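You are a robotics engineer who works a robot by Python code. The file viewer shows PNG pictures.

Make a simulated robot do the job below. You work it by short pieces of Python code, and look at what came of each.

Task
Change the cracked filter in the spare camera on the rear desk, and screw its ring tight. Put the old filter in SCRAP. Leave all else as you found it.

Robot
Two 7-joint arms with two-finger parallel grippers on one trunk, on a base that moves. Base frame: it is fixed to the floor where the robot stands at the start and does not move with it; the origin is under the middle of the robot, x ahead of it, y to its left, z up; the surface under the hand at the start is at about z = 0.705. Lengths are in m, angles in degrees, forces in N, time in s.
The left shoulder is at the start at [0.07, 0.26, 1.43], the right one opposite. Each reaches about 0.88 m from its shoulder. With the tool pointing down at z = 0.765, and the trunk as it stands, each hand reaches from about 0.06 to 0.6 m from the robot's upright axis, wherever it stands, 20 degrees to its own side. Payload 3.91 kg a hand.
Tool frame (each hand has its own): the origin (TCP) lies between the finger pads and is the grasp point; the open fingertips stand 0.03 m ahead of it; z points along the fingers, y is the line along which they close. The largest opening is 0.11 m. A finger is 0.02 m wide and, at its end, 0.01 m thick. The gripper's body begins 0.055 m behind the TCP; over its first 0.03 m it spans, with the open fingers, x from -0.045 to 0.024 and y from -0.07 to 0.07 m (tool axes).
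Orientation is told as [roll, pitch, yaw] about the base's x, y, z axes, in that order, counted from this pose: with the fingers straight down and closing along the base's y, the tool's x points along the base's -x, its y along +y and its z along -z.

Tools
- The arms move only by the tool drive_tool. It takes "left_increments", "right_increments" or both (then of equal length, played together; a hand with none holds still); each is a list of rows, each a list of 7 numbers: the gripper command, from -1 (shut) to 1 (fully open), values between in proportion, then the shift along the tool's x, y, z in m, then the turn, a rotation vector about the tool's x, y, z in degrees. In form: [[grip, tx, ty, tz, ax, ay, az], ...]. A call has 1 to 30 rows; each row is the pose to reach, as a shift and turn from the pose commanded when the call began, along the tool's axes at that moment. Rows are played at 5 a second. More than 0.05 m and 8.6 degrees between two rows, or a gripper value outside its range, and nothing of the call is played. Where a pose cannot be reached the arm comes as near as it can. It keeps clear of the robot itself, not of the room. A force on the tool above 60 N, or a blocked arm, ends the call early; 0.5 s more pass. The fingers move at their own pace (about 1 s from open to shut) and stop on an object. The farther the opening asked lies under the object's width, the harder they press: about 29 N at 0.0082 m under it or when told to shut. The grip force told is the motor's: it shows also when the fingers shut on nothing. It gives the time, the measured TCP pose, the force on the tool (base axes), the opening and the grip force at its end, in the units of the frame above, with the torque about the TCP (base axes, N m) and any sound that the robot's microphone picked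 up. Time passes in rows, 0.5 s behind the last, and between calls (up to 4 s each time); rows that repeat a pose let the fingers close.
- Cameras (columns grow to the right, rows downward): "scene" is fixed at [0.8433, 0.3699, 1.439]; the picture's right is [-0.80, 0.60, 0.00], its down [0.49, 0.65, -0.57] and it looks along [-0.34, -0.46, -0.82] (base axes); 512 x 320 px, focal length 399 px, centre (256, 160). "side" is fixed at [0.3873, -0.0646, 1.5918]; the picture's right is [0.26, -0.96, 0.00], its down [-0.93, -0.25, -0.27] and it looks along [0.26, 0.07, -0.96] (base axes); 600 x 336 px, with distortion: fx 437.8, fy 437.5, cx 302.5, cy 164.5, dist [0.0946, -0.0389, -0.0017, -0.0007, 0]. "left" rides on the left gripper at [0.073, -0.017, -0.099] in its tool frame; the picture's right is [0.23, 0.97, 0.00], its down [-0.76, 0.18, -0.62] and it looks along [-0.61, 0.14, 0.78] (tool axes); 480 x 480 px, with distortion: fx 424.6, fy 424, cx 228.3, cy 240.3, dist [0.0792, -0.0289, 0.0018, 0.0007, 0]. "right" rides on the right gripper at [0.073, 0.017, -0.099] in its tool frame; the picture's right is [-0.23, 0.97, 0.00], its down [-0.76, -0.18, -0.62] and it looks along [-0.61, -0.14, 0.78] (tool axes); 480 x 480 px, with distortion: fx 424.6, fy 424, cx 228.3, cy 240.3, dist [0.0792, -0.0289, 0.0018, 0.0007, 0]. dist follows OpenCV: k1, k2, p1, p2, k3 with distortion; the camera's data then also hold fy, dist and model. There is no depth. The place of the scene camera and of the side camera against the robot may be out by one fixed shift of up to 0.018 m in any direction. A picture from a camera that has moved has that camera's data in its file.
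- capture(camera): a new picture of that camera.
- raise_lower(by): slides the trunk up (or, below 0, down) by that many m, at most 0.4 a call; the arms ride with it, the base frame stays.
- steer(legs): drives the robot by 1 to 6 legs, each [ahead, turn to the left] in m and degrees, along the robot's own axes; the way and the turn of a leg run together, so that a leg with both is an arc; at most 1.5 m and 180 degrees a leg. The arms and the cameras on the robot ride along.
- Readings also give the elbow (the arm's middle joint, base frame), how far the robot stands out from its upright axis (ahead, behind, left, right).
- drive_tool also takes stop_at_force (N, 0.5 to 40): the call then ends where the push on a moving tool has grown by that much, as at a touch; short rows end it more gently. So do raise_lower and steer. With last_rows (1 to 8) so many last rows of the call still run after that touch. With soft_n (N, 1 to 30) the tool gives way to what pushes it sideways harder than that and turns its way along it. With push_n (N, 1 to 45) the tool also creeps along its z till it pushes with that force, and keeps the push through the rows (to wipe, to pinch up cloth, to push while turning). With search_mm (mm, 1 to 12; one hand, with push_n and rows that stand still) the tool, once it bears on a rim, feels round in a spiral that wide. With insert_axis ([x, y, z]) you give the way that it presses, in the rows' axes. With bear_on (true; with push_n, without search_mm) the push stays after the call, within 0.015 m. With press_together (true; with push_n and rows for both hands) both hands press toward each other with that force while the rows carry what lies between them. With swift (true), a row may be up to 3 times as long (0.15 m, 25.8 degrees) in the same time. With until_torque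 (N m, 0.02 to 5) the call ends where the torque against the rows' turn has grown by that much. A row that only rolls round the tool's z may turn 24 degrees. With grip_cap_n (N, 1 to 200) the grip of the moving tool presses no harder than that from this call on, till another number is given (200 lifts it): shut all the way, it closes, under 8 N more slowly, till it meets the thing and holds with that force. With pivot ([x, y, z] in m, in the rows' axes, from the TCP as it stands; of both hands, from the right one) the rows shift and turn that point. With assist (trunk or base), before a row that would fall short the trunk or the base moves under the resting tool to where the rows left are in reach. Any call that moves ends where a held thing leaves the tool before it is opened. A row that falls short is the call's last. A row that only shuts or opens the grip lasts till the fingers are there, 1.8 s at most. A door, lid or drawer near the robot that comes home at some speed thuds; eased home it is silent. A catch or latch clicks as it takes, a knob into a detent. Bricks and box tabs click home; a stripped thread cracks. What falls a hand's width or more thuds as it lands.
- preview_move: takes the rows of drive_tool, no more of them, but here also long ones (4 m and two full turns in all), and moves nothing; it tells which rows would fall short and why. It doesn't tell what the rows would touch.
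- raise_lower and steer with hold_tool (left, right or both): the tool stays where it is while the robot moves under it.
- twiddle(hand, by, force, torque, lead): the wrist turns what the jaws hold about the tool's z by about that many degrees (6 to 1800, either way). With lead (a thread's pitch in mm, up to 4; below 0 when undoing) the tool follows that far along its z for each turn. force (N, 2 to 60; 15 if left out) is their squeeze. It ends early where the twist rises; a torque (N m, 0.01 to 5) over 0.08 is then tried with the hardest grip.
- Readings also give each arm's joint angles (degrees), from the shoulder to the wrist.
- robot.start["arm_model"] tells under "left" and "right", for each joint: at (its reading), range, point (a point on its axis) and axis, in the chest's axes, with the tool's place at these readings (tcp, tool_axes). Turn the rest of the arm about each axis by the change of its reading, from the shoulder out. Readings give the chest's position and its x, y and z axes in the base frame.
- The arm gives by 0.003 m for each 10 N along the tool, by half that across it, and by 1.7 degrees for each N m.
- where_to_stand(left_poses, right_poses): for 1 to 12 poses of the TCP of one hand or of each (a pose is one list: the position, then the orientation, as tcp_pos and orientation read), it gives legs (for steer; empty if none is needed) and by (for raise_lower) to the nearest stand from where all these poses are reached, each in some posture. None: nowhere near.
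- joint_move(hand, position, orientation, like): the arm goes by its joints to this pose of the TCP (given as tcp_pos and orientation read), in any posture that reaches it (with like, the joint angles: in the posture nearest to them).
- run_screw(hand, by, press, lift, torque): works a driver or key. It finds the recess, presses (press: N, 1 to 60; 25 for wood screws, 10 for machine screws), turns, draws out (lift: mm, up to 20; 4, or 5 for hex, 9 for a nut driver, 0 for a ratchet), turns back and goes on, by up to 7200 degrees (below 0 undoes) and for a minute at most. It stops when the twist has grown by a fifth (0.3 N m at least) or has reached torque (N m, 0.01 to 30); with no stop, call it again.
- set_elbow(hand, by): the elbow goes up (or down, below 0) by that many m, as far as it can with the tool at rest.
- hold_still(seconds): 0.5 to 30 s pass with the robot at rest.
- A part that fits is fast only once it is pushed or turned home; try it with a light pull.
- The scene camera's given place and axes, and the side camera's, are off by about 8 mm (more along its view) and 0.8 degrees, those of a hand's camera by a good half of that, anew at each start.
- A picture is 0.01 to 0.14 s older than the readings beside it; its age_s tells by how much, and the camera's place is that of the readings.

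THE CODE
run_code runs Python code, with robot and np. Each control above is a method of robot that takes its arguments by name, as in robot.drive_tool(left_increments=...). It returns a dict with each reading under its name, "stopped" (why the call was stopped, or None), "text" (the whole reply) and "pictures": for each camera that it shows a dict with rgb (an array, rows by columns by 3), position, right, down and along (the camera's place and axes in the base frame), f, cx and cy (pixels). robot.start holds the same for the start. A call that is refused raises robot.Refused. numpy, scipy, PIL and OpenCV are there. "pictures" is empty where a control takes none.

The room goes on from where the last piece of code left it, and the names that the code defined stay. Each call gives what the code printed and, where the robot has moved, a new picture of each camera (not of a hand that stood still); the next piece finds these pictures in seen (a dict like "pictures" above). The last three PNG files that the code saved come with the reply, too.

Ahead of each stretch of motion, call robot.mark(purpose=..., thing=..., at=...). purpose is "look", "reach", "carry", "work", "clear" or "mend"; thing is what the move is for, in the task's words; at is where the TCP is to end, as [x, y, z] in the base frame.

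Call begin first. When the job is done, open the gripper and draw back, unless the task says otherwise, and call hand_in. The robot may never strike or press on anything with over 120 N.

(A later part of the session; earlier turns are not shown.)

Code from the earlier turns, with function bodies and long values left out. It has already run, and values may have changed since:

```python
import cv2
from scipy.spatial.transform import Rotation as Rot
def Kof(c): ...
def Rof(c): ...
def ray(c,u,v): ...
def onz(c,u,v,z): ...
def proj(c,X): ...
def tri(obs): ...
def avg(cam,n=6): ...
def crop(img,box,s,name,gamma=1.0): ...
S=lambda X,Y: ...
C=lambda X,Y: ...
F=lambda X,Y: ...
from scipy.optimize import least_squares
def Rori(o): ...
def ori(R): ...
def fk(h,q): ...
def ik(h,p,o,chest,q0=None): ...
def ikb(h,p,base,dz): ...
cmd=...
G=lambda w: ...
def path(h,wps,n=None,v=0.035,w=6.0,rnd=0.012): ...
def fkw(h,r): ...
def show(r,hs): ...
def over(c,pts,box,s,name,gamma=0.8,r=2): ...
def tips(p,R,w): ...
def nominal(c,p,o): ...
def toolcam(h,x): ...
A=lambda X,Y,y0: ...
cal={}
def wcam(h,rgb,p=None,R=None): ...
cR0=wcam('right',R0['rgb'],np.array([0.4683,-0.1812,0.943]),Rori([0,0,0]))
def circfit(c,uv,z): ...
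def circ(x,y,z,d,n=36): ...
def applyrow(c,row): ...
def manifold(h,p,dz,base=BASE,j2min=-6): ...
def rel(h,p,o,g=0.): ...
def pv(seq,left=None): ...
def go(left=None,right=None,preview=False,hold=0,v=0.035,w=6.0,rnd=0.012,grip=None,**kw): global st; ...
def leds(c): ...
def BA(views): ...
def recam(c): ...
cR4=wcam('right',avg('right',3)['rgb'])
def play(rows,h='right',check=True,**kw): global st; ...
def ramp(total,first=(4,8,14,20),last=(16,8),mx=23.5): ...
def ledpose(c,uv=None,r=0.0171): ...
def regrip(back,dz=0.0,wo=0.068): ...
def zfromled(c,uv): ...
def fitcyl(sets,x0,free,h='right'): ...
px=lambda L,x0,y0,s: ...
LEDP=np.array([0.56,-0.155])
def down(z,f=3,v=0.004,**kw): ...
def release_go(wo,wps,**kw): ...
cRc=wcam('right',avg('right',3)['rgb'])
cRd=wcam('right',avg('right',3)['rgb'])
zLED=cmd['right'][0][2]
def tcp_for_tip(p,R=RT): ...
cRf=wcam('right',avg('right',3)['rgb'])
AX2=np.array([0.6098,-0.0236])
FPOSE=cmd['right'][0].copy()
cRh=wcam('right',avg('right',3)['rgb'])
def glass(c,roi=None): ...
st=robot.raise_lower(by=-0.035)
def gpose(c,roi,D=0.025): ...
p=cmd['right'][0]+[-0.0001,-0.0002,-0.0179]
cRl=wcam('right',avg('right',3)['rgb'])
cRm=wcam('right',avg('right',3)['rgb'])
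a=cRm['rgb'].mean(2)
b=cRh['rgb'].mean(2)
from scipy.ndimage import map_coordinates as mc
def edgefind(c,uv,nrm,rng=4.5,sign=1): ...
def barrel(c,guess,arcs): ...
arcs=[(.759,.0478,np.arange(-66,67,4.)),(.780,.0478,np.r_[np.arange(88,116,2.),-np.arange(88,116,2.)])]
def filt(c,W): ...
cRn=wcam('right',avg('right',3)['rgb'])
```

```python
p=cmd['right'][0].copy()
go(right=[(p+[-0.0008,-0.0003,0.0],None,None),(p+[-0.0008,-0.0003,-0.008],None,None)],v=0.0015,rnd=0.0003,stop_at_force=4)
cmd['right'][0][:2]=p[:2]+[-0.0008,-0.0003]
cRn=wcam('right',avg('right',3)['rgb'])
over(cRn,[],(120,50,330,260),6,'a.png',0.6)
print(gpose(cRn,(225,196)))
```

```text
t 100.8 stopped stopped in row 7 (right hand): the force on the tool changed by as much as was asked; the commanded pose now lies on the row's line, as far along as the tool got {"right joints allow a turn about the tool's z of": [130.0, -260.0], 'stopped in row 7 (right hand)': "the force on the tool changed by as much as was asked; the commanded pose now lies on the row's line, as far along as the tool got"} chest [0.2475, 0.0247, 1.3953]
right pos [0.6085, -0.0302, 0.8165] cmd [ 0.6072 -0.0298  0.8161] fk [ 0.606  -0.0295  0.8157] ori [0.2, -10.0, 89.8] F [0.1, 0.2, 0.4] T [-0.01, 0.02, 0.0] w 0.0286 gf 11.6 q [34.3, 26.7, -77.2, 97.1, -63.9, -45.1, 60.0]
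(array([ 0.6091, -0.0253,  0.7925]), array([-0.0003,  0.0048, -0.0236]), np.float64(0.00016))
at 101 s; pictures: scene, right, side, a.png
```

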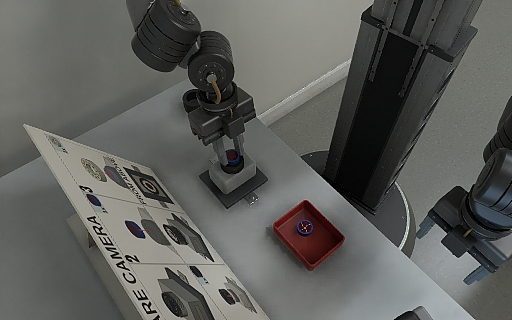

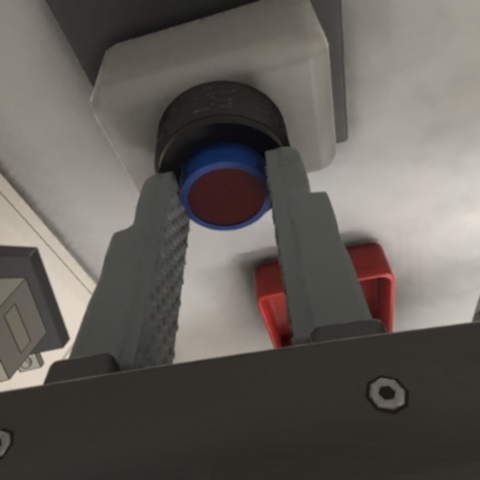

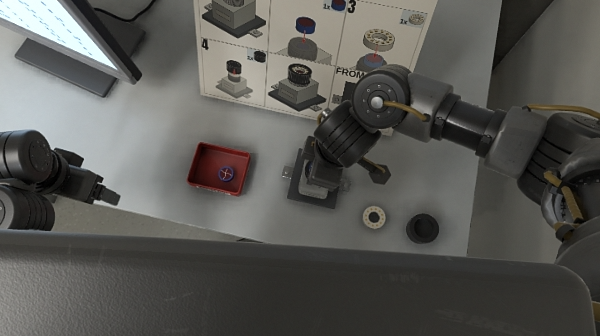

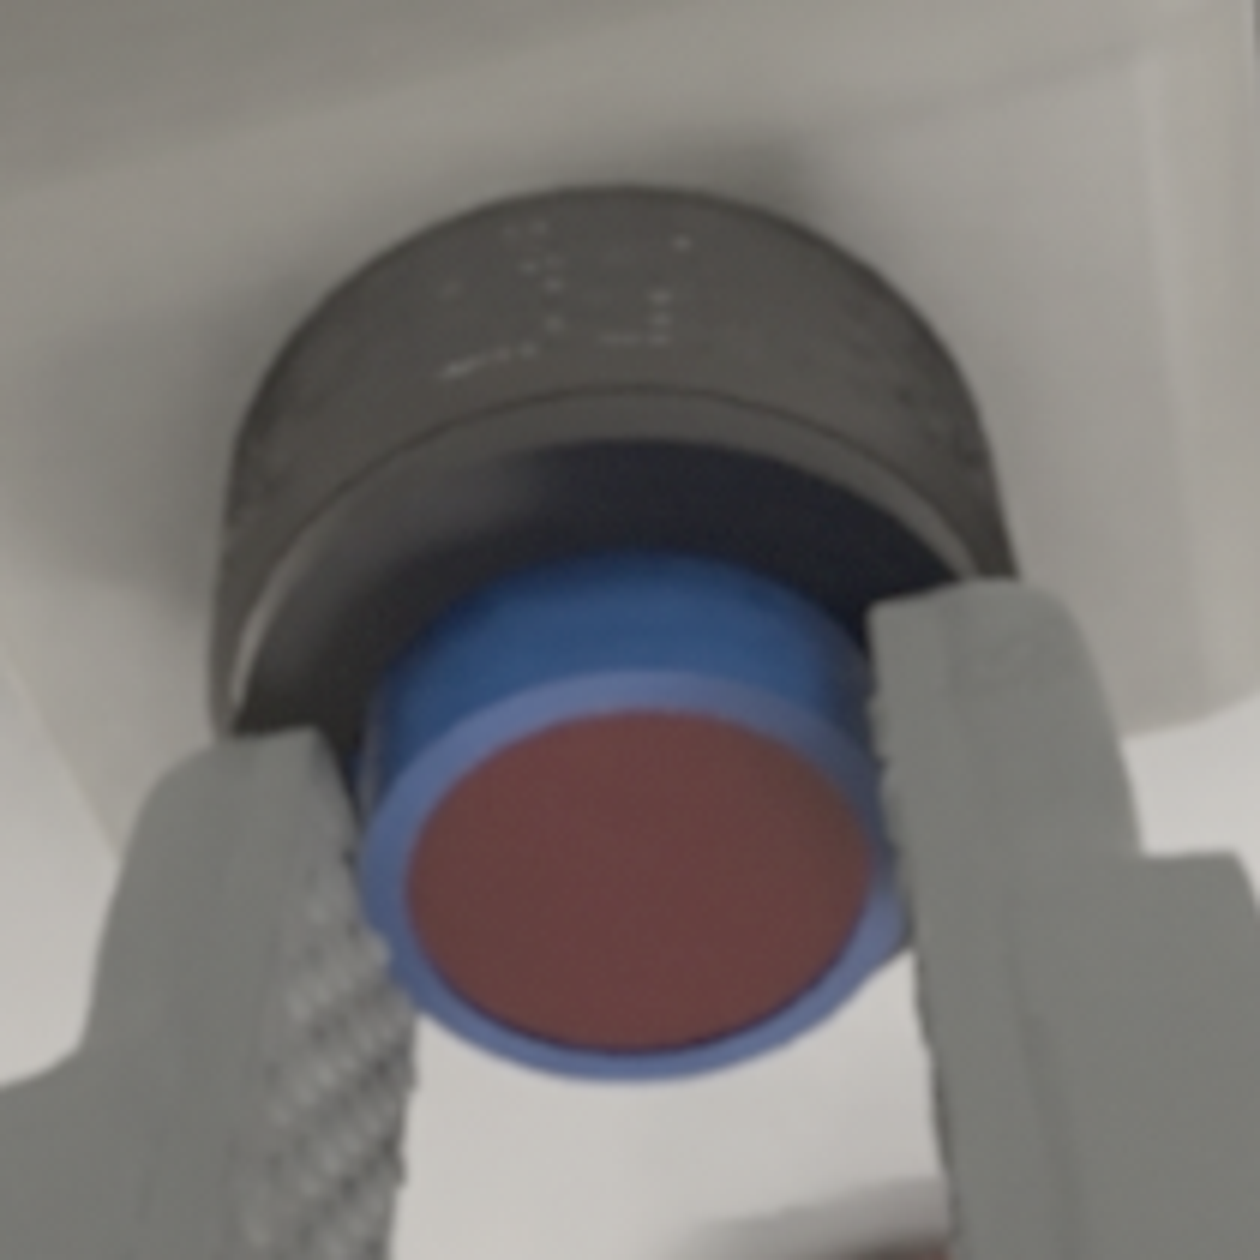

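```python
robot.mark(purpose='reach',thing='LED ring',at=[0.5585,-0.155,0.736])
p=cmd['right'][0].copy()
release_go(0.044,[(p+[0,0,0.025],None,None),([0.58,-0.11,0.835],[0,-3,90],G(0.062)),([*LEDP,0.79],[0,0,90],None),([*LEDP,0.758],None,None)],rnd=0.006)
cRo=wcam('right',avg('right',3)['rgb']);print(ledpose(cRo),zLED)
```

```text
t 103.4 stopped None {"right joints allow a turn about the tool's z of": [290.0, -250.0]} chest [0.2491, 0.0242, 1.3942]
right pos [0.5581, -0.1554, 0.7581] cmd [ 0.56  -0.155  0.758] fk [ 0.5572 -0.1547  0.757 ] ori [0.0, 0.0, 89.8] F [-0.3, 1.0, -0.1] T [-0.02, 0.01, -0.02] w 0.0617 gf 0.0 q [29.9, 37.2, -88.2, 97.6, -51.6, -48.8, 53.0]
(array([ 0.5601, -0.1557,  0.7144]), array([ 0.0007, -0.0001,  0.0436])) 0.7352679956329745
at 103 s; pictures: scene, right, side
```

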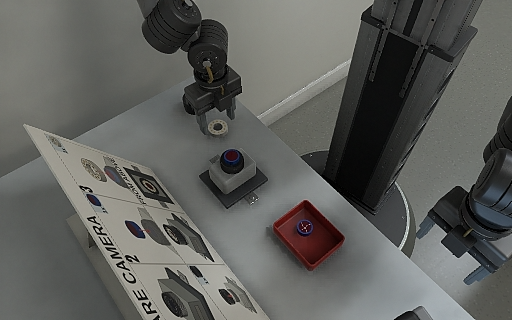

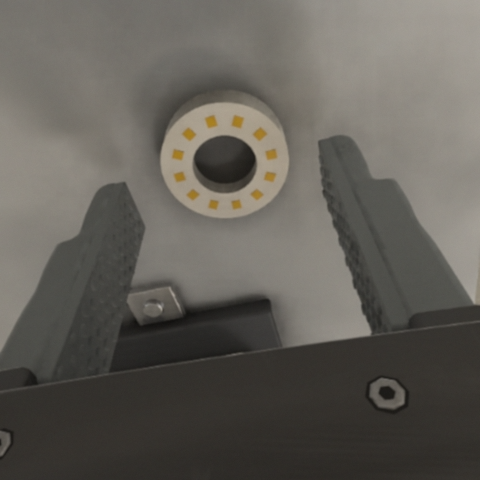

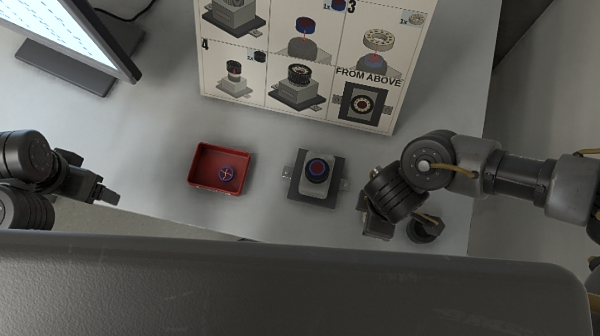

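```python
print(st['right_elbow'])
go(right=[([0.56,-0.1558,0.7365],None,G(0.058))],grip=-1,grip_cap_n=15,v=0.012)
cRp=wcam('right',avg('right',3)['rgb']);print(ledpose(cRp))
assert 0.042<st['right_width']<0.048
robot.mark(purpose='carry',thing='LED ring',at=[0.608,-0.024,0.818])
go(right=[([0.56,-0.152,0.79],None,None),([0.575,-0.115,0.838],None,None),([0.6096,-0.0243,0.8392],None,None)],rnd=0.008)
print(st['right_elbow'])
cRq=wcam('right',avg('right',3)['rgb']);print(ledpose(cRq))
arcs2=[(.759,.0478,np.arange(-66,67,4.)),(.780,.0478,np.r_[np.arange(84,96,2.),-np.arange(84,96,2.)])]
print(barrel(cRd,AX2,arcs2),barrel(cRq,AX2,arcs2))
a=cRq['rgb'].mean(2);b=cRd['rgb'].mean(2)
crop(np.stack([a,b,b],2).astype(np.uint8),(80,0,380,290),5,'b.png',0.5)
```

```text
[0.5628, -0.3837, 1.1192]
t 105.5 stopped None {"right joints allow a turn about the tool's z of": [280.0, -250.0]} chest [0.2489, 0.024, 1.3942]
right pos [0.559, -0.1559, 0.7368] cmd [ 0.56   -0.1558  0.7365] fk [ 0.559  -0.1553  0.7358] ori [0.1, 0.2, 89.8] F [0.5, 0.7, 0.5] T [-0.02, 0.03, 0.0] w 0.0444 gf 13.6 q [28.9, 36.1, -89.1, 92.9, -46.4, -47.1, 47.9]
(array([ 0.5602, -0.1563,  0.7155]), array([ 0.0005, -0.0002,  0.021 ]))
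t 107.9 stopped None {"right joints allow a turn about the tool's z of": [90.0, -280.0]} chest [0.2495, 0.0243, 1.3958]
right pos [0.6087, -0.0226, 0.8382] cmd [ 0.6096 -0.0243  0.8392] fk [ 0.6086 -0.0234  0.8386] ori [0.1, 0.1, 89.8] F [-0.3, 0.7, -1.3] T [-0.02, 0.01, 0.02] w 0.0444 gf 14.0 q [51.9, 17.7, -99.4, 97.2, -72.6, -38.4, 87.8]
[0.6668, -0.2463, 1.1632]
(array([ 0.6098, -0.0248,  0.8183]), array([ 0.0005, -0.0002,  0.0209]))
(array([ 0.61  , -0.0236, -0.003 ]), 46, np.float64(0.134)) (array([ 0.6095, -0.0251, -0.0022]), 41, np.float64(0.141))
at 108 s; pictures: scene, right, side, b.png
```

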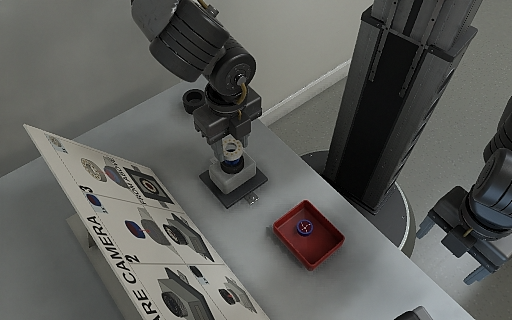

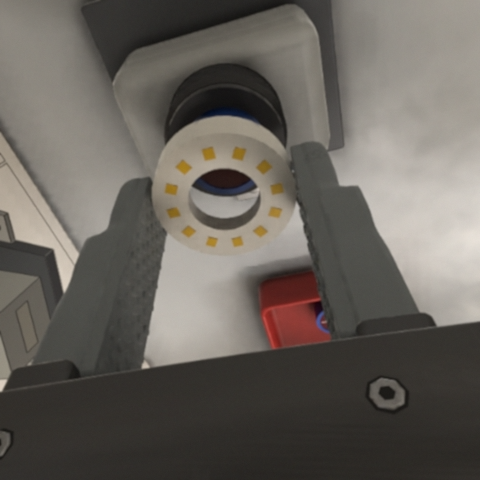

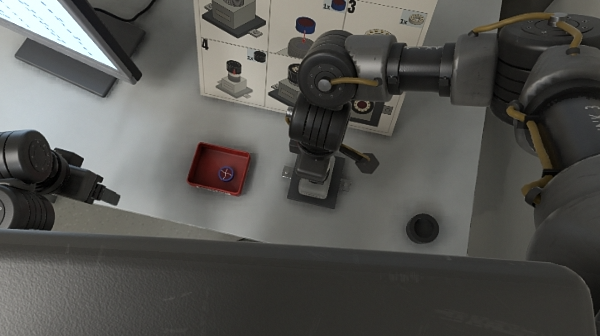

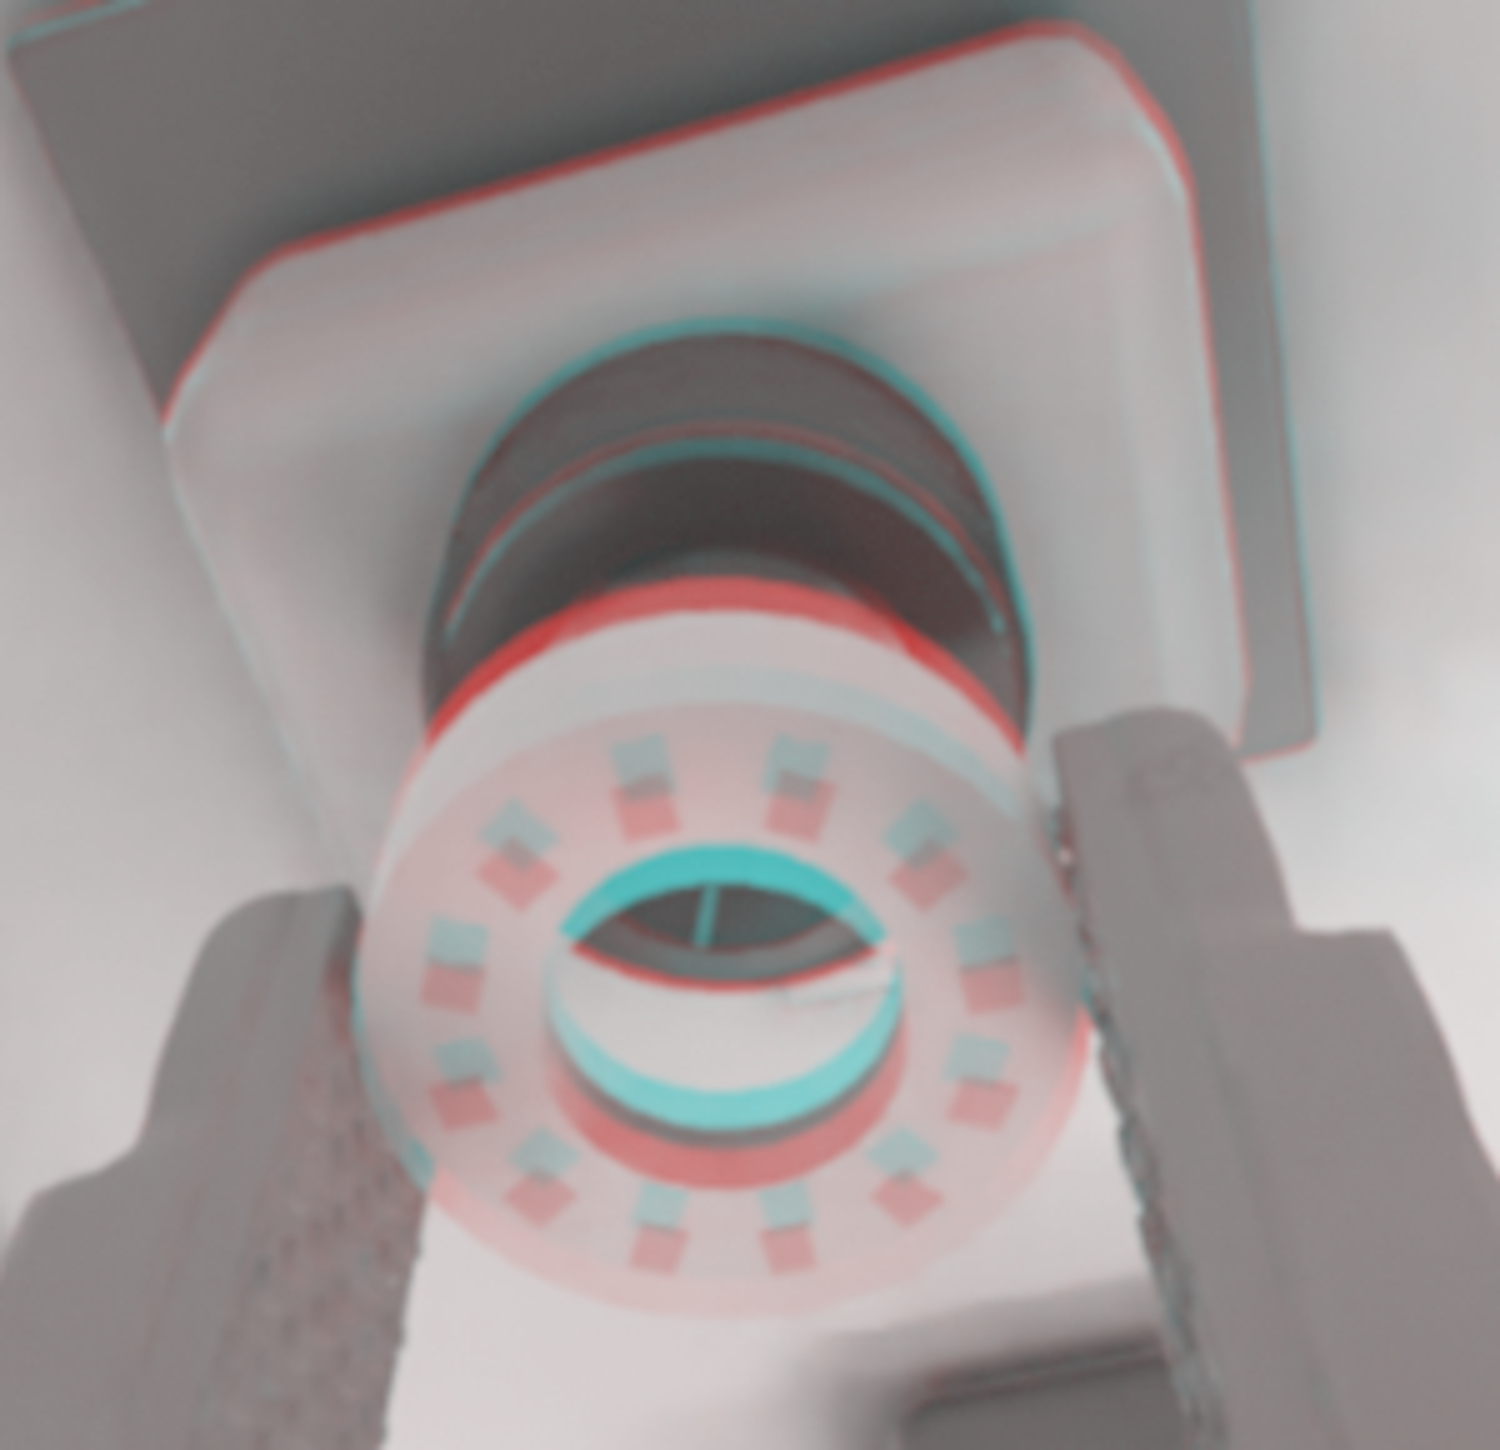

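```python
go(right=[([0.6089,-0.0251,0.827],None,None)],v=0.01)
down(0.812,f=4,v=0.003)
cRr=wcam('right',avg('right',3)['rgb']);print(ledpose(cRr))
arcs3=[(.759,.0478,np.arange(-66,67,3.))]
print(barrel(cRc,AX2,arcs3),barrel(cRr,AX2,arcs3))
over(cRr,[],(100,50,350,290),5,'a.png',0.6)
```

```text
t 109.0 stopped None {"right joints allow a turn about the tool's z of": [90.0, -280.0]} chest [0.2495, 0.0244, 1.3958]
right pos [0.6072, -0.0256, 0.8271] cmd [ 0.6089 -0.0251  0.827 ] fk [ 0.6082 -0.0247  0.8265] ori [0.1, 0.2, 89.9] F [-0.3, 0.2, -0.4] T [-0.04, 0.0, -0.01] w 0.0444 gf 13.5 q [50.8, 17.8, -99.8, 95.2, -70.2, -38.9, 85.0]
t 110.4 stopped stopped in row 5 (right hand): the force on the tool changed by as much as was asked; the commanded pose now lies on the row's line, as far along as the tool got {"right joints allow a turn about the tool's z of": [90.0, -270.0], 'stopped in row 5 (right hand)': "the force on the tool changed by as much as was asked; the commanded pose now lies on the row's line, as far along as the tool got"} chest [0.2495, 0.0244, 1.3957]
right pos [0.6079, -0.0247, 0.8222] cmd [ 0.6083 -0.0244  0.8222] fk [ 0.6086 -0.024   0.8222] ori [0.1, 0.1, 89.9] F [0.1, 0.3, 0.0] T [-0.02, 0.01, 0.0] w 0.0444 gf 13.9 q [50.4, 17.7, -99.8, 94.3, -69.4, -39.0, 83.9]
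(array([ 0.6086, -0.0276,  0.804 ]), array([0.0025, 0.0003, 0.0182]))
(array([ 0.61  , -0.0253,  0.0014]), 45, np.float64(0.032)) (array([ 0.609 , -0.0253,  0.0013]), 45, np.float64(0.034))
at 110 s; pictures: scene, right, side, a.png
```

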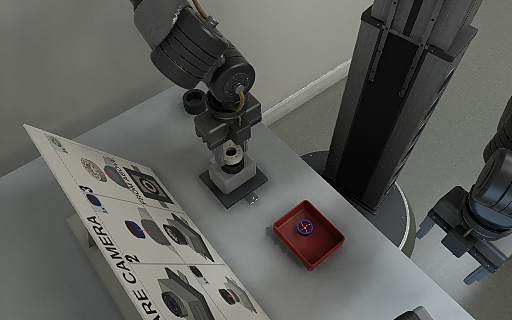

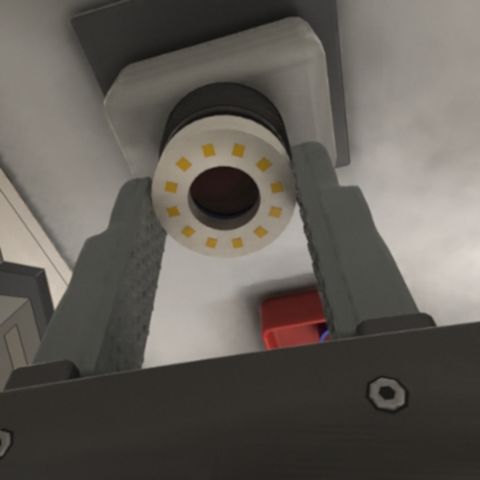

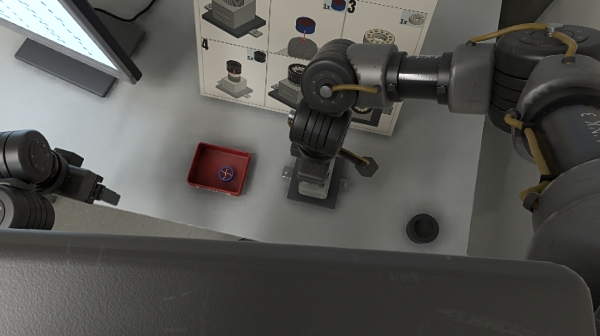

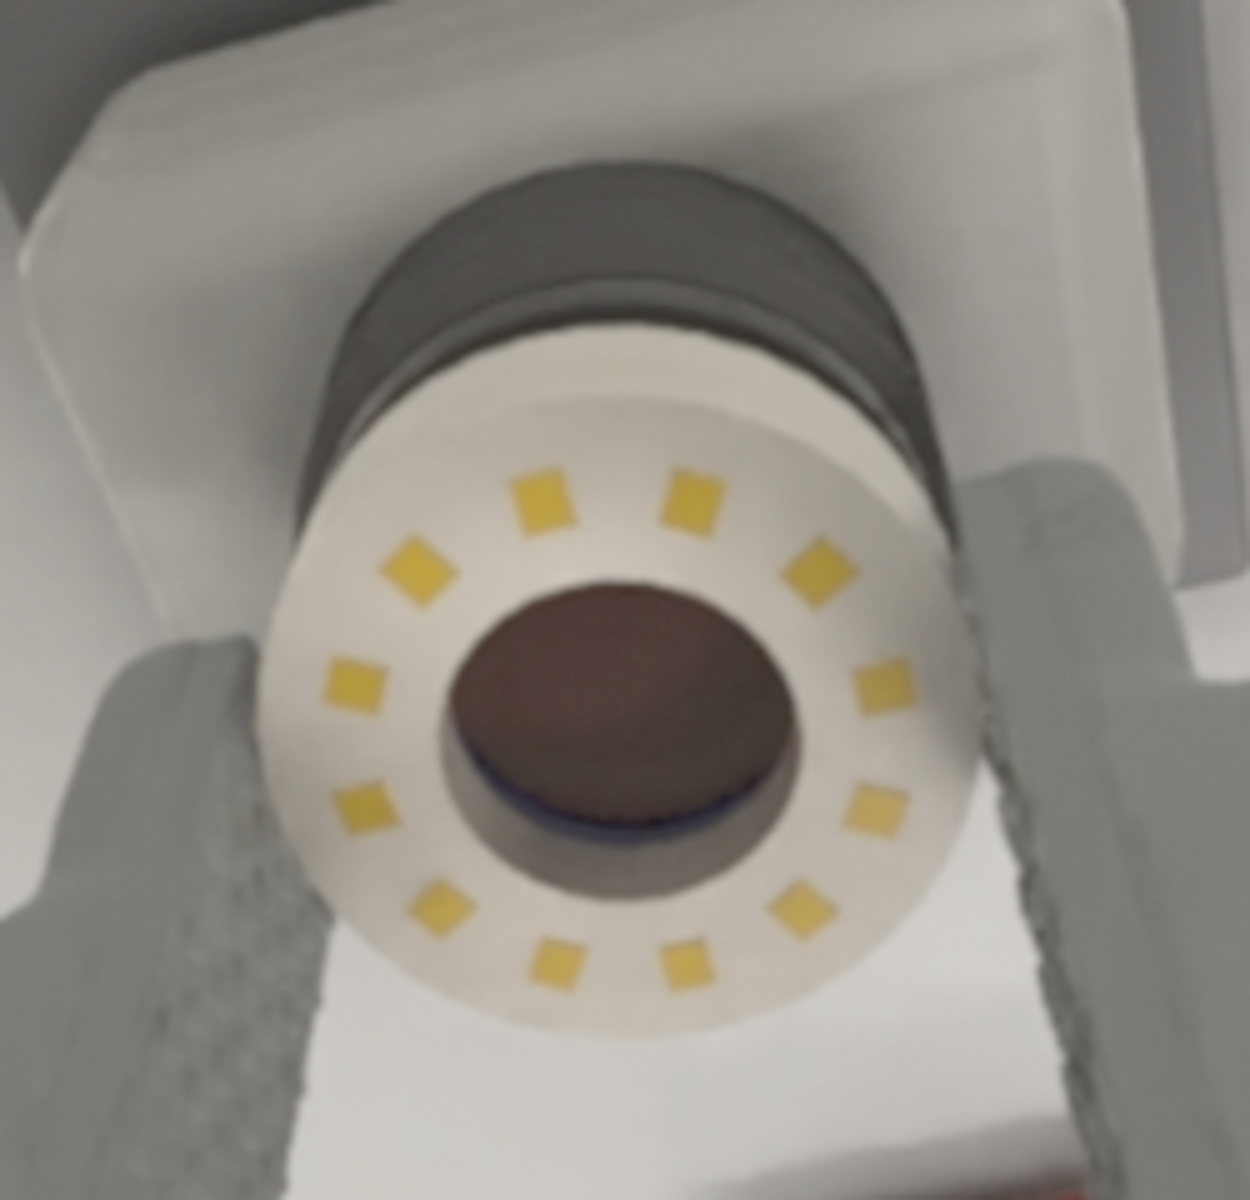

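```python
def led6(c):
    uv=np.array([l[0] for l in leds(c) if l[1]>40]);W=ledpose(c)[0];X=onz(c,*uv[0],W[2]);ph=np.arctan2(X[1]-W[1],X[0]-W[0])
    def f(x):
        a=x[5]+np.arange(12)*np.pi/6;pp=proj(c,x[:3]+Rot.from_rotvec([x[3],x[4],0]).apply(np.c_[.0171*np.cos(a),.0171*np.sin(a),0*a]))
        j=np.argmin(((uv[:,None]-pp[None])**2).sum(2),1);return (pp[j]-uv).ravel()
    s=least_squares(f,np.r_[W,0,0,ph],x_scale=.001);return s.x[:3],s.x[:3]-c['tp'],np.degrees(s.x[3:5]).round(1),np.sqrt(np.mean(s.fun**2)).round(2)
for c in (cRc,cRp,cRq,cRr):print(led6(c))
print('glass far edge',onz(cRr,*px([(622,828)],100,50,5)[0],.7915))
```

```text
(array([ 0.6098, -0.0242,  0.7969]), array([ 0.0002,  0.0001, -0.0173]), array([ 0.2, -0.2]), np.float64(0.05))
(array([ 0.5602, -0.1562,  0.7153]), array([ 0.0002, -0.0004, -0.0212]), array([ 0.4, -0.3]), np.float64(0.06))
(array([ 0.6098, -0.0246,  0.818 ]), array([ 0.0002, -0.0003, -0.0212]), array([ 0.4, -0.4]), np.float64(0.08))
(array([ 0.6091, -0.026 ,  0.8012]), array([ 0.0002, -0.0009, -0.0211]), array([ 4.8, -0.4]), np.float64(0.07))
glass far edge [ 0.612  -0.0135  0.7915]
at 110 s; pictures: none, as the robot has not moved
```

```python
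robot.mark(purpose='mend',thing='LED ring',at=[0.608,-0.022,0.818])
p=cmd['right'][0].copy();pv_=p+[0,0,-0.031];dR=Rot.from_rotvec([-4.4,0,0],degrees=True).as_matrix()
p1=pv_+[-0.0001,0.0011,0.0003]+dR@(p-pv_);R1_=dR@cmd['right'][1]
go(right=[(p1,R1_,None),(p1+[0,0,-0.009],None,None)],v=0.0018,w=2,rnd=0.0003,stop_at_force=4)
cmd['right'][0][:2]=p1[:2]
cRs=wcam('right',avg('right',3)['rgb']);print(led6(cRs),barrel(cRs,AX2,arcs3))
over(cRs,[],(100,50,350,290),5,'a.png',0.6)
```

```text
t 112.7 stopped stopped in row 9 (right hand): the force on the tool changed by as much as was asked; the commanded pose now lies on the row's line, as far along as the tool got {"right joints allow a turn about the tool's z of": [90.0, -280.0], 'stopped in row 9 (right hand)': "the force on the tool changed by as much as was asked; the commanded pose now lies on the row's line, as far along as the tool got"} chest [0.2494, 0.0244, 1.3959]
right pos [0.6074, -0.0204, 0.8174] cmd [ 0.6074 -0.0205  0.8174] fk [ 0.6075 -0.0207  0.8175] ori [0.0, 4.6, 89.8] F [0.1, 0.3, -0.1] T [0.0, 0.01, 0.0] w 0.0444 gf 13.5 q [52.7, 13.1, -104.3, 90.6, -71.9, -36.6, 88.9]
(array([ 0.609 , -0.0241,  0.7964]), array([ 0.0002, -0.0024, -0.021 ]), array([ 0.1, -0.2]), np.float64(0.07)) (array([ 0.6093, -0.0255,  0.0013]), 45, np.float64(0.039))
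at 113 s; pictures: scene, right, side, a.png
```

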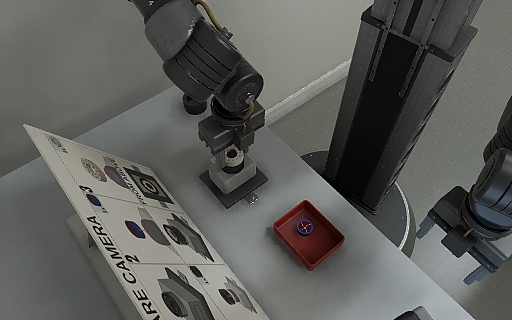

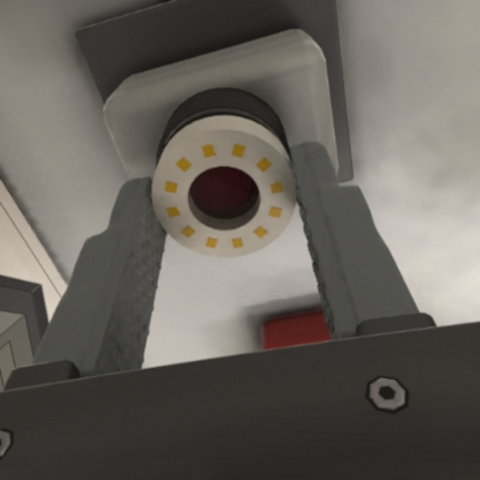

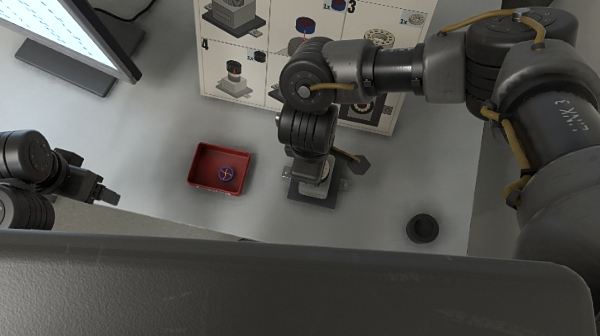

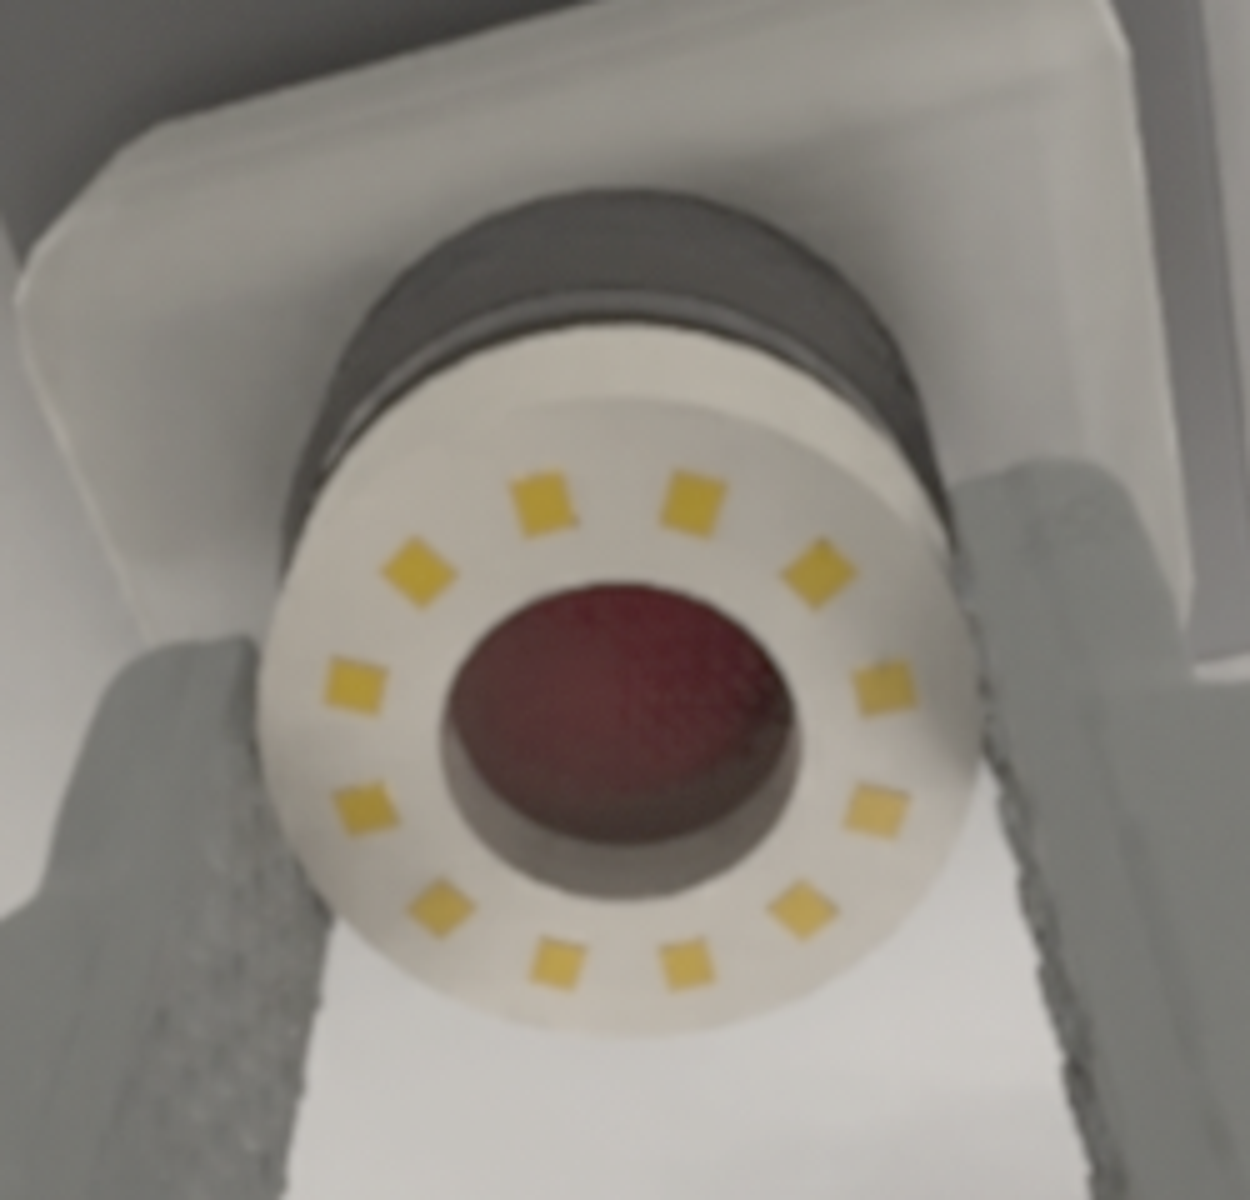

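```python
robot.mark(purpose='reach',thing="spare camera's ring",at=[0.5585,-0.25,0.741])
p=cmd['right'][0].copy()
release_go(0.060,[(p+[0,0,0.024],None,None),([0.59,-0.085,0.842],[0,0,90],G(0.074))],rnd=0.004,v=0.025)
print(st['right_elbow'])
st=robot.set_elbow(hand='right',by=-0.13);show(st,['right']);print(st['right_elbow'])
```

```text
t 114.8 stopped None {"right joints allow a turn about the tool's z of": [90.0, -270.0]} chest [0.2497, 0.0241, 1.3956]
right pos [0.5881, -0.0851, 0.8424] cmd [ 0.59  -0.085  0.842] fk [ 0.5886 -0.0856  0.8422] ori [-0.3, 0.1, 89.7] F [-0.7, 0.2, 0.2] T [0.04, -0.04, 0.03] w 0.0732 gf 0.0 q [55.9, 25.3, -109.9, 107.7, -64.9, -39.7, 90.3]
[0.6771, -0.2953, 1.1854]
t 116.0 stopped None {'right hand out of reach, approached as far as the arm can': 'row 1'} chest [0.2491, 0.024, 1.396]
right pos [0.5884, -0.0852, 0.8438] cmd [ 0.59  -0.085  0.842] fk [ 0.5893 -0.0841  0.8431] ori [0.1, 0.0, 89.9] F [-0.1, 0.3, 0.5] T [-0.01, -0.02, -0.01] w 0.0732 gf 0.0 q [38.4, 27.7, -81.3, 105.3, -83.5, -47.6, 82.3]
[0.6137, -0.3224, 1.1271]
at 116 s; pictures: scene, right, side
```

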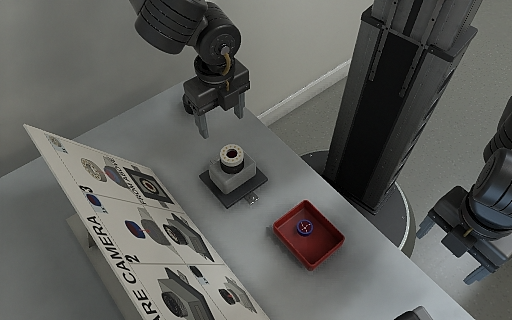

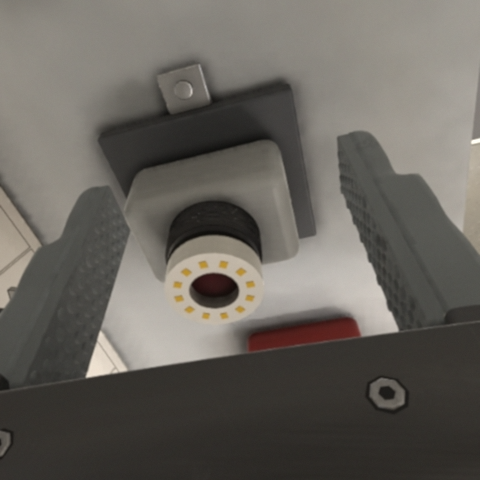

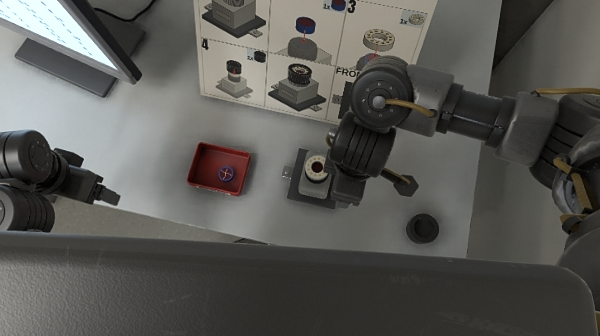

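```python
A_=np.array(st['chest axes']).T;ch=np.array(st['chest position'])
def sweep(p,o):
    pp=A_.T@(np.array(p)-ch);Rt=A_.T@Rori(o);q=np.array([55,30,-110,107,-60,-40,90.])
    for j3 in range(-110,21,15):
        def f(z):
            xx,R,_=fk('right',np.r_[z[:2],j3,z[2:]]);return np.r_[(xx-pp)*1000,Rot.from_matrix(R@Rt.T).as_rotvec()*300]
        s=least_squares(f,np.delete(q,2));q=np.r_[s.x[:2],j3,s.x[2:]]
        print('  ',q.round(0),(A_@fk('right',q)[2][3]+ch).round(3),np.linalg.norm(s.fun).round(1))
for p in([0.565,-0.18,0.79],[0.56,-0.25,0.78],[0.56,-0.25,0.741]):print(p);sweep(p,[0,0,90])
print('wall',onz(recam(cR0),88,55,0),onz(recam(cR0),70,60,0.08))
```

```text
[0.565, -0.18, 0.79]
   [  46.   40. -110.  105.  -46.  -43.   65.] [ 0.622 -0.392  1.174] 0.0
   [ 37.  42. -95. 105. -53. -46.  59.] [ 0.588 -0.409  1.152] 0.0
   [ 27.  42. -80. 104. -59. -50.  54.] [ 0.553 -0.417  1.131] 0.0
   [ 18.  41. -65. 103. -65. -53.  48.] [ 0.517 -0.418  1.11 ] 0.0
   [  9.  37. -50. 103. -71. -57.  43.] [ 0.479 -0.411  1.088] 0.0
   [  2.  32. -35. 102. -77. -62.  36.] [ 0.439 -0.393  1.067] 0.0
   [ -4.  25. -20. 101. -84. -68.  28.] [ 0.4   -0.362  1.046] 0.0
   [ -8.  15.  -5. 100. -90. -76.  18.] [ 0.366 -0.317  1.03 ] 0.0
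   [-11.   5.  10. 100. -88. -83.   0.] [ 0.333 -0.262  1.021] 0.0
[0.56, -0.25, 0.78]
   [  42.   50. -110.  104.  -36.  -41.   50.] [ 0.589 -0.45   1.192] 0.0
   [ 33.  52. -95. 104. -41. -43.  45.] [ 0.558 -0.463  1.177] 0.0
   [ 23.  52. -80. 104. -46. -45.  40.] [ 0.526 -0.47   1.16 ] 0.0
   [ 14.  50. -65. 103. -52. -47.  35.] [ 0.494 -0.471  1.143] 0.0
   [  5.  47. -50. 103. -57. -50.  30.] [ 0.46  -0.466  1.124] 0.0
   [ -3.  42. -35. 102. -63. -54.  23.] [ 0.423 -0.453  1.103] 0.0
   [-10.  35. -20. 101. -69. -59.  16.] [ 0.385 -0.427  1.08 ] 0.0
   [-14.  26.  -5. 100. -74. -65.   6.] [ 0.349 -0.387  1.056] 0.0
   [-16.  15.  10. 100. -78. -73.  -7.] [ 0.321 -0.331  1.037] 0.0
[0.56, -0.25, 0.741]
   [  39.   47. -110.   96.  -30.  -38.   45.] [ 0.582 -0.435  1.17 ] 0.0
   [ 30.  48. -95.  96. -35. -40.  39.] [ 0.55  -0.449  1.156] 0.0
   [ 20.  48. -80.  95. -39. -43.  33.] [ 0.518 -0.456  1.141] 0.0
   [ 11.  47. -65.  95. -43. -45.  26.] [ 0.484 -0.458  1.126] 0.0
   [  3.  44. -50.  94. -47. -49.  18.] [ 0.448 -0.453  1.109] 0.0
   [ -5.  39. -35.  94. -51. -53.  10.] [ 0.41  -0.439  1.09 ] 0.0
   [-11.  32. -20.  94. -54. -58.  -1.] [ 0.37  -0.413  1.07 ] 0.0
   [-16.  23.  -5.  93. -54. -65. -16.] [ 0.33  -0.371  1.051] 0.0
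   [-19.  10.  10.  95. -45. -72. -41.] [ 0.291 -0.306  1.035] 0.0
wall [ 0.5982 -0.5378  0.    ] [ 0.5837 -0.5501  0.08  ]
at 116 s; pictures: none, as the robot has not moved
```

```python
q0=np.array(st['right_joint angles'])
tp=[0.5585,-0.25,0.80]
pp=A_.T@(np.array(tp)-ch);Rt=A_.T@Rori([0,0,90])
def f(q):
    xx,R,_=fk('right',q);return np.r_[(xx-pp)*1000,Rot.from_matrix(R@Rt.T).as_rotvec()*300,(q[4]+25)*.1]
q1=least_squares(f,np.array([-19.8,-0.3,15.6,93.2,-16.6,-73.1,-77.7])).x;print(q1)
for s in np.linspace(0,1,11):
    x,R,pts=fk('right',q0+s*(q1-q0));print((A_@x+ch).round(3),ori(Rot.from_matrix(A_@R).as_matrix()).round(0),(A_@pts[3]+ch).round(3))
```

```text
[-19.469   -9.176   27.006  109.336  -25.     -87.7061 -82.2954]
[ 0.589 -0.084  0.843] [ 0. -0. 90.] [ 0.613 -0.321  1.125]
[ 0.597 -0.01   0.861] [ -4. -11.  96.] [ 0.59  -0.304  1.1  ]
[0.615 0.045 0.886] [-10. -19. 101.] [ 0.563 -0.288  1.078]
[0.642 0.075 0.91 ] [-18. -23. 105.] [ 0.533 -0.273  1.059]
[0.672 0.08  0.927] [-24. -24. 106.] [ 0.5   -0.259  1.043]
[0.701 0.06  0.931] [-27. -22. 104.] [ 0.464 -0.247  1.03 ]
[0.718 0.019 0.921] [-27. -19. 101.] [ 0.426 -0.235  1.021]
[ 0.718 -0.04   0.896] [-24. -14.  97.] [ 0.386 -0.224  1.017]
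[ 0.693 -0.109  0.863] [-18.  -8.  93.] [ 0.345 -0.213  1.017]
[ 0.639 -0.181  0.828] [-10.  -3.  91.] [ 0.303 -0.202  1.022]
[ 0.559 -0.25   0.8  ] [-0.  0. 90.] [ 0.262 -0.191  1.032]
at 116 s; pictures: none, as the robot has not moved
```

```python
go(right=[([0.572,-0.135,0.815],None,None),([0.56,-0.17,0.762],None,G(0.078))])
print(st['right_elbow'])
st=robot.set_elbow(hand='right',by=-0.12);show(st,['right']);print(st['right_elbow'])
cRt=wcam('right',avg('right',2)['rgb'])
```

```text
t 117.7 stopped None {"right joints allow a turn about the tool's z of": [300.0, -250.0]} chest [0.2495, 0.0244, 1.3961]
right pos [0.5586, -0.169, 0.763] cmd [ 0.56  -0.17   0.762] fk [ 0.5587 -0.1684  0.7628] ori [0.0, 0.3, 89.9] F [-0.3, 0.0, -0.9] T [0.0, 0.03, 0.03] w 0.0771 gf 0.0 q [32.2, 39.2, -92.0, 99.1, -49.5, -47.4, 53.6]
[0.5697, -0.3972, 1.1318]
t 119.8 stopped None {'right hand out of reach, approached as far as the arm can': 'row 1'} chest [0.2476, 0.0248, 1.3964]
right pos [0.5581, -0.169, 0.7627] cmd [ 0.56  -0.17   0.762] fk [ 0.557  -0.1685  0.7626] ori [0.2, 0.0, 89.9] F [0.0, 0.6, 0.4] T [0.01, -0.01, -0.01] w 0.0771 gf 0.0 q [-10.5, 18.7, -13.8, 97.1, -63.4, -72.8, 1.1]
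[0.3559, -0.3363, 1.0374]
at 120 s; pictures: scene, right, side
```

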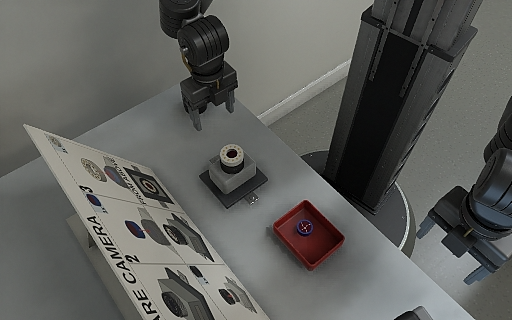

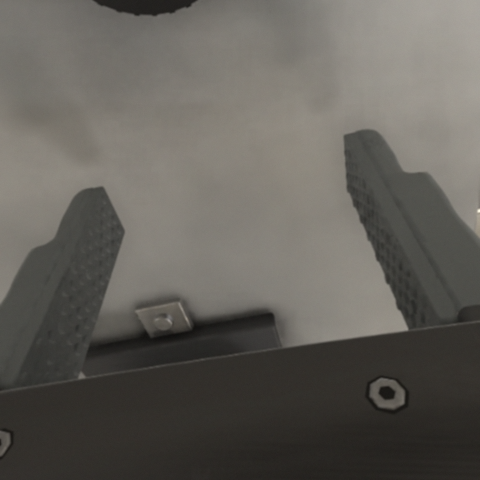

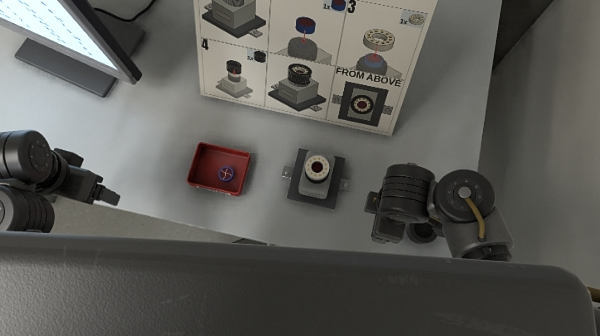

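```python
go(right=[([0.56,-0.235,0.756],None,None),([0.5601,-0.2507,0.741],None,G(0.07))],v=0.025,rnd=0.006)
print(st['right_elbow'])
cRu=wcam('right',avg('right',3)['rgb'])
def ringpose(c,x0=(0,0,.006,0,0),free=(0,1,2)):
    tc=toolcam('right',cal['right']);tc['rgb']=c['rgb'];x=np.array(x0,float);a0=np.arctan2(tc['position'][1],tc['position'][0])
    for it in range(2):
        sets=[];Rr=Rot.from_rotvec([x[3],x[4],0])
        for dep,D,ang in((0,.0568,np.arange(128,225,3.)),(.031,.0568,np.arange(-45,46,3.))):
            uv=[]
            for a in a0+np.radians(ang):
                pt=lambda a,D=D:x[:3]+Rr.apply([D/2*np.cos(a),D/2*np.sin(a),dep])
                u=proj(tc,pt(a))[0];t=proj(tc,pt(a+.01))[0]-u;n=np.array([t[1],-t[0]])/np.linalg.norm(t)
                if n@(u-proj(tc,pt(a,0))[0])<0:n=-n
                e,s=edgefind(tc,u,n,rng=7 if it==0 else 2.5)
                if s>4:uv.append(e)
            sets.append((uv,D,dep))
        r=fitcyl(sets,x,list(free));x=np.r_[r[0][:3]/1000,np.radians(r[0][3:])]
    return r,[len(s[0]) for s in sets]
print(ringpose(cR4),ringpose(cRu))
over(cRu,[],(80,70,370,330),4,'a.png',0.6)
```

```text
t 121.4 stopped None {"right joints allow a turn about the tool's z of": [200.0, -230.0]} chest [0.2489, 0.0244, 1.3956]
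right pos [0.5571, -0.2513, 0.7417] cmd [ 0.5601 -0.2507  0.741 ] fk [ 0.5573 -0.2496  0.7405] ori [0.1, 0.3, 89.8] F [-0.2, 0.5, -0.3] T [0.01, -0.01, 0.0] w 0.0698 gf 0.0 q [-13.8, 28.4, -13.7, 93.6, -54.1, -61.0, -6.7]
[0.3472, -0.3986, 1.0615]
((array([ 0.27, -0.08,  5.24,  0.  ,  0.  ]), np.float64(0.05)), [33, 31]) ((array([ 0.13, -0.52,  6.65,  0.  ,  0.  ]), np.float64(0.049)), [33, 29])
at 121 s; pictures: scene, right, side, a.png
```

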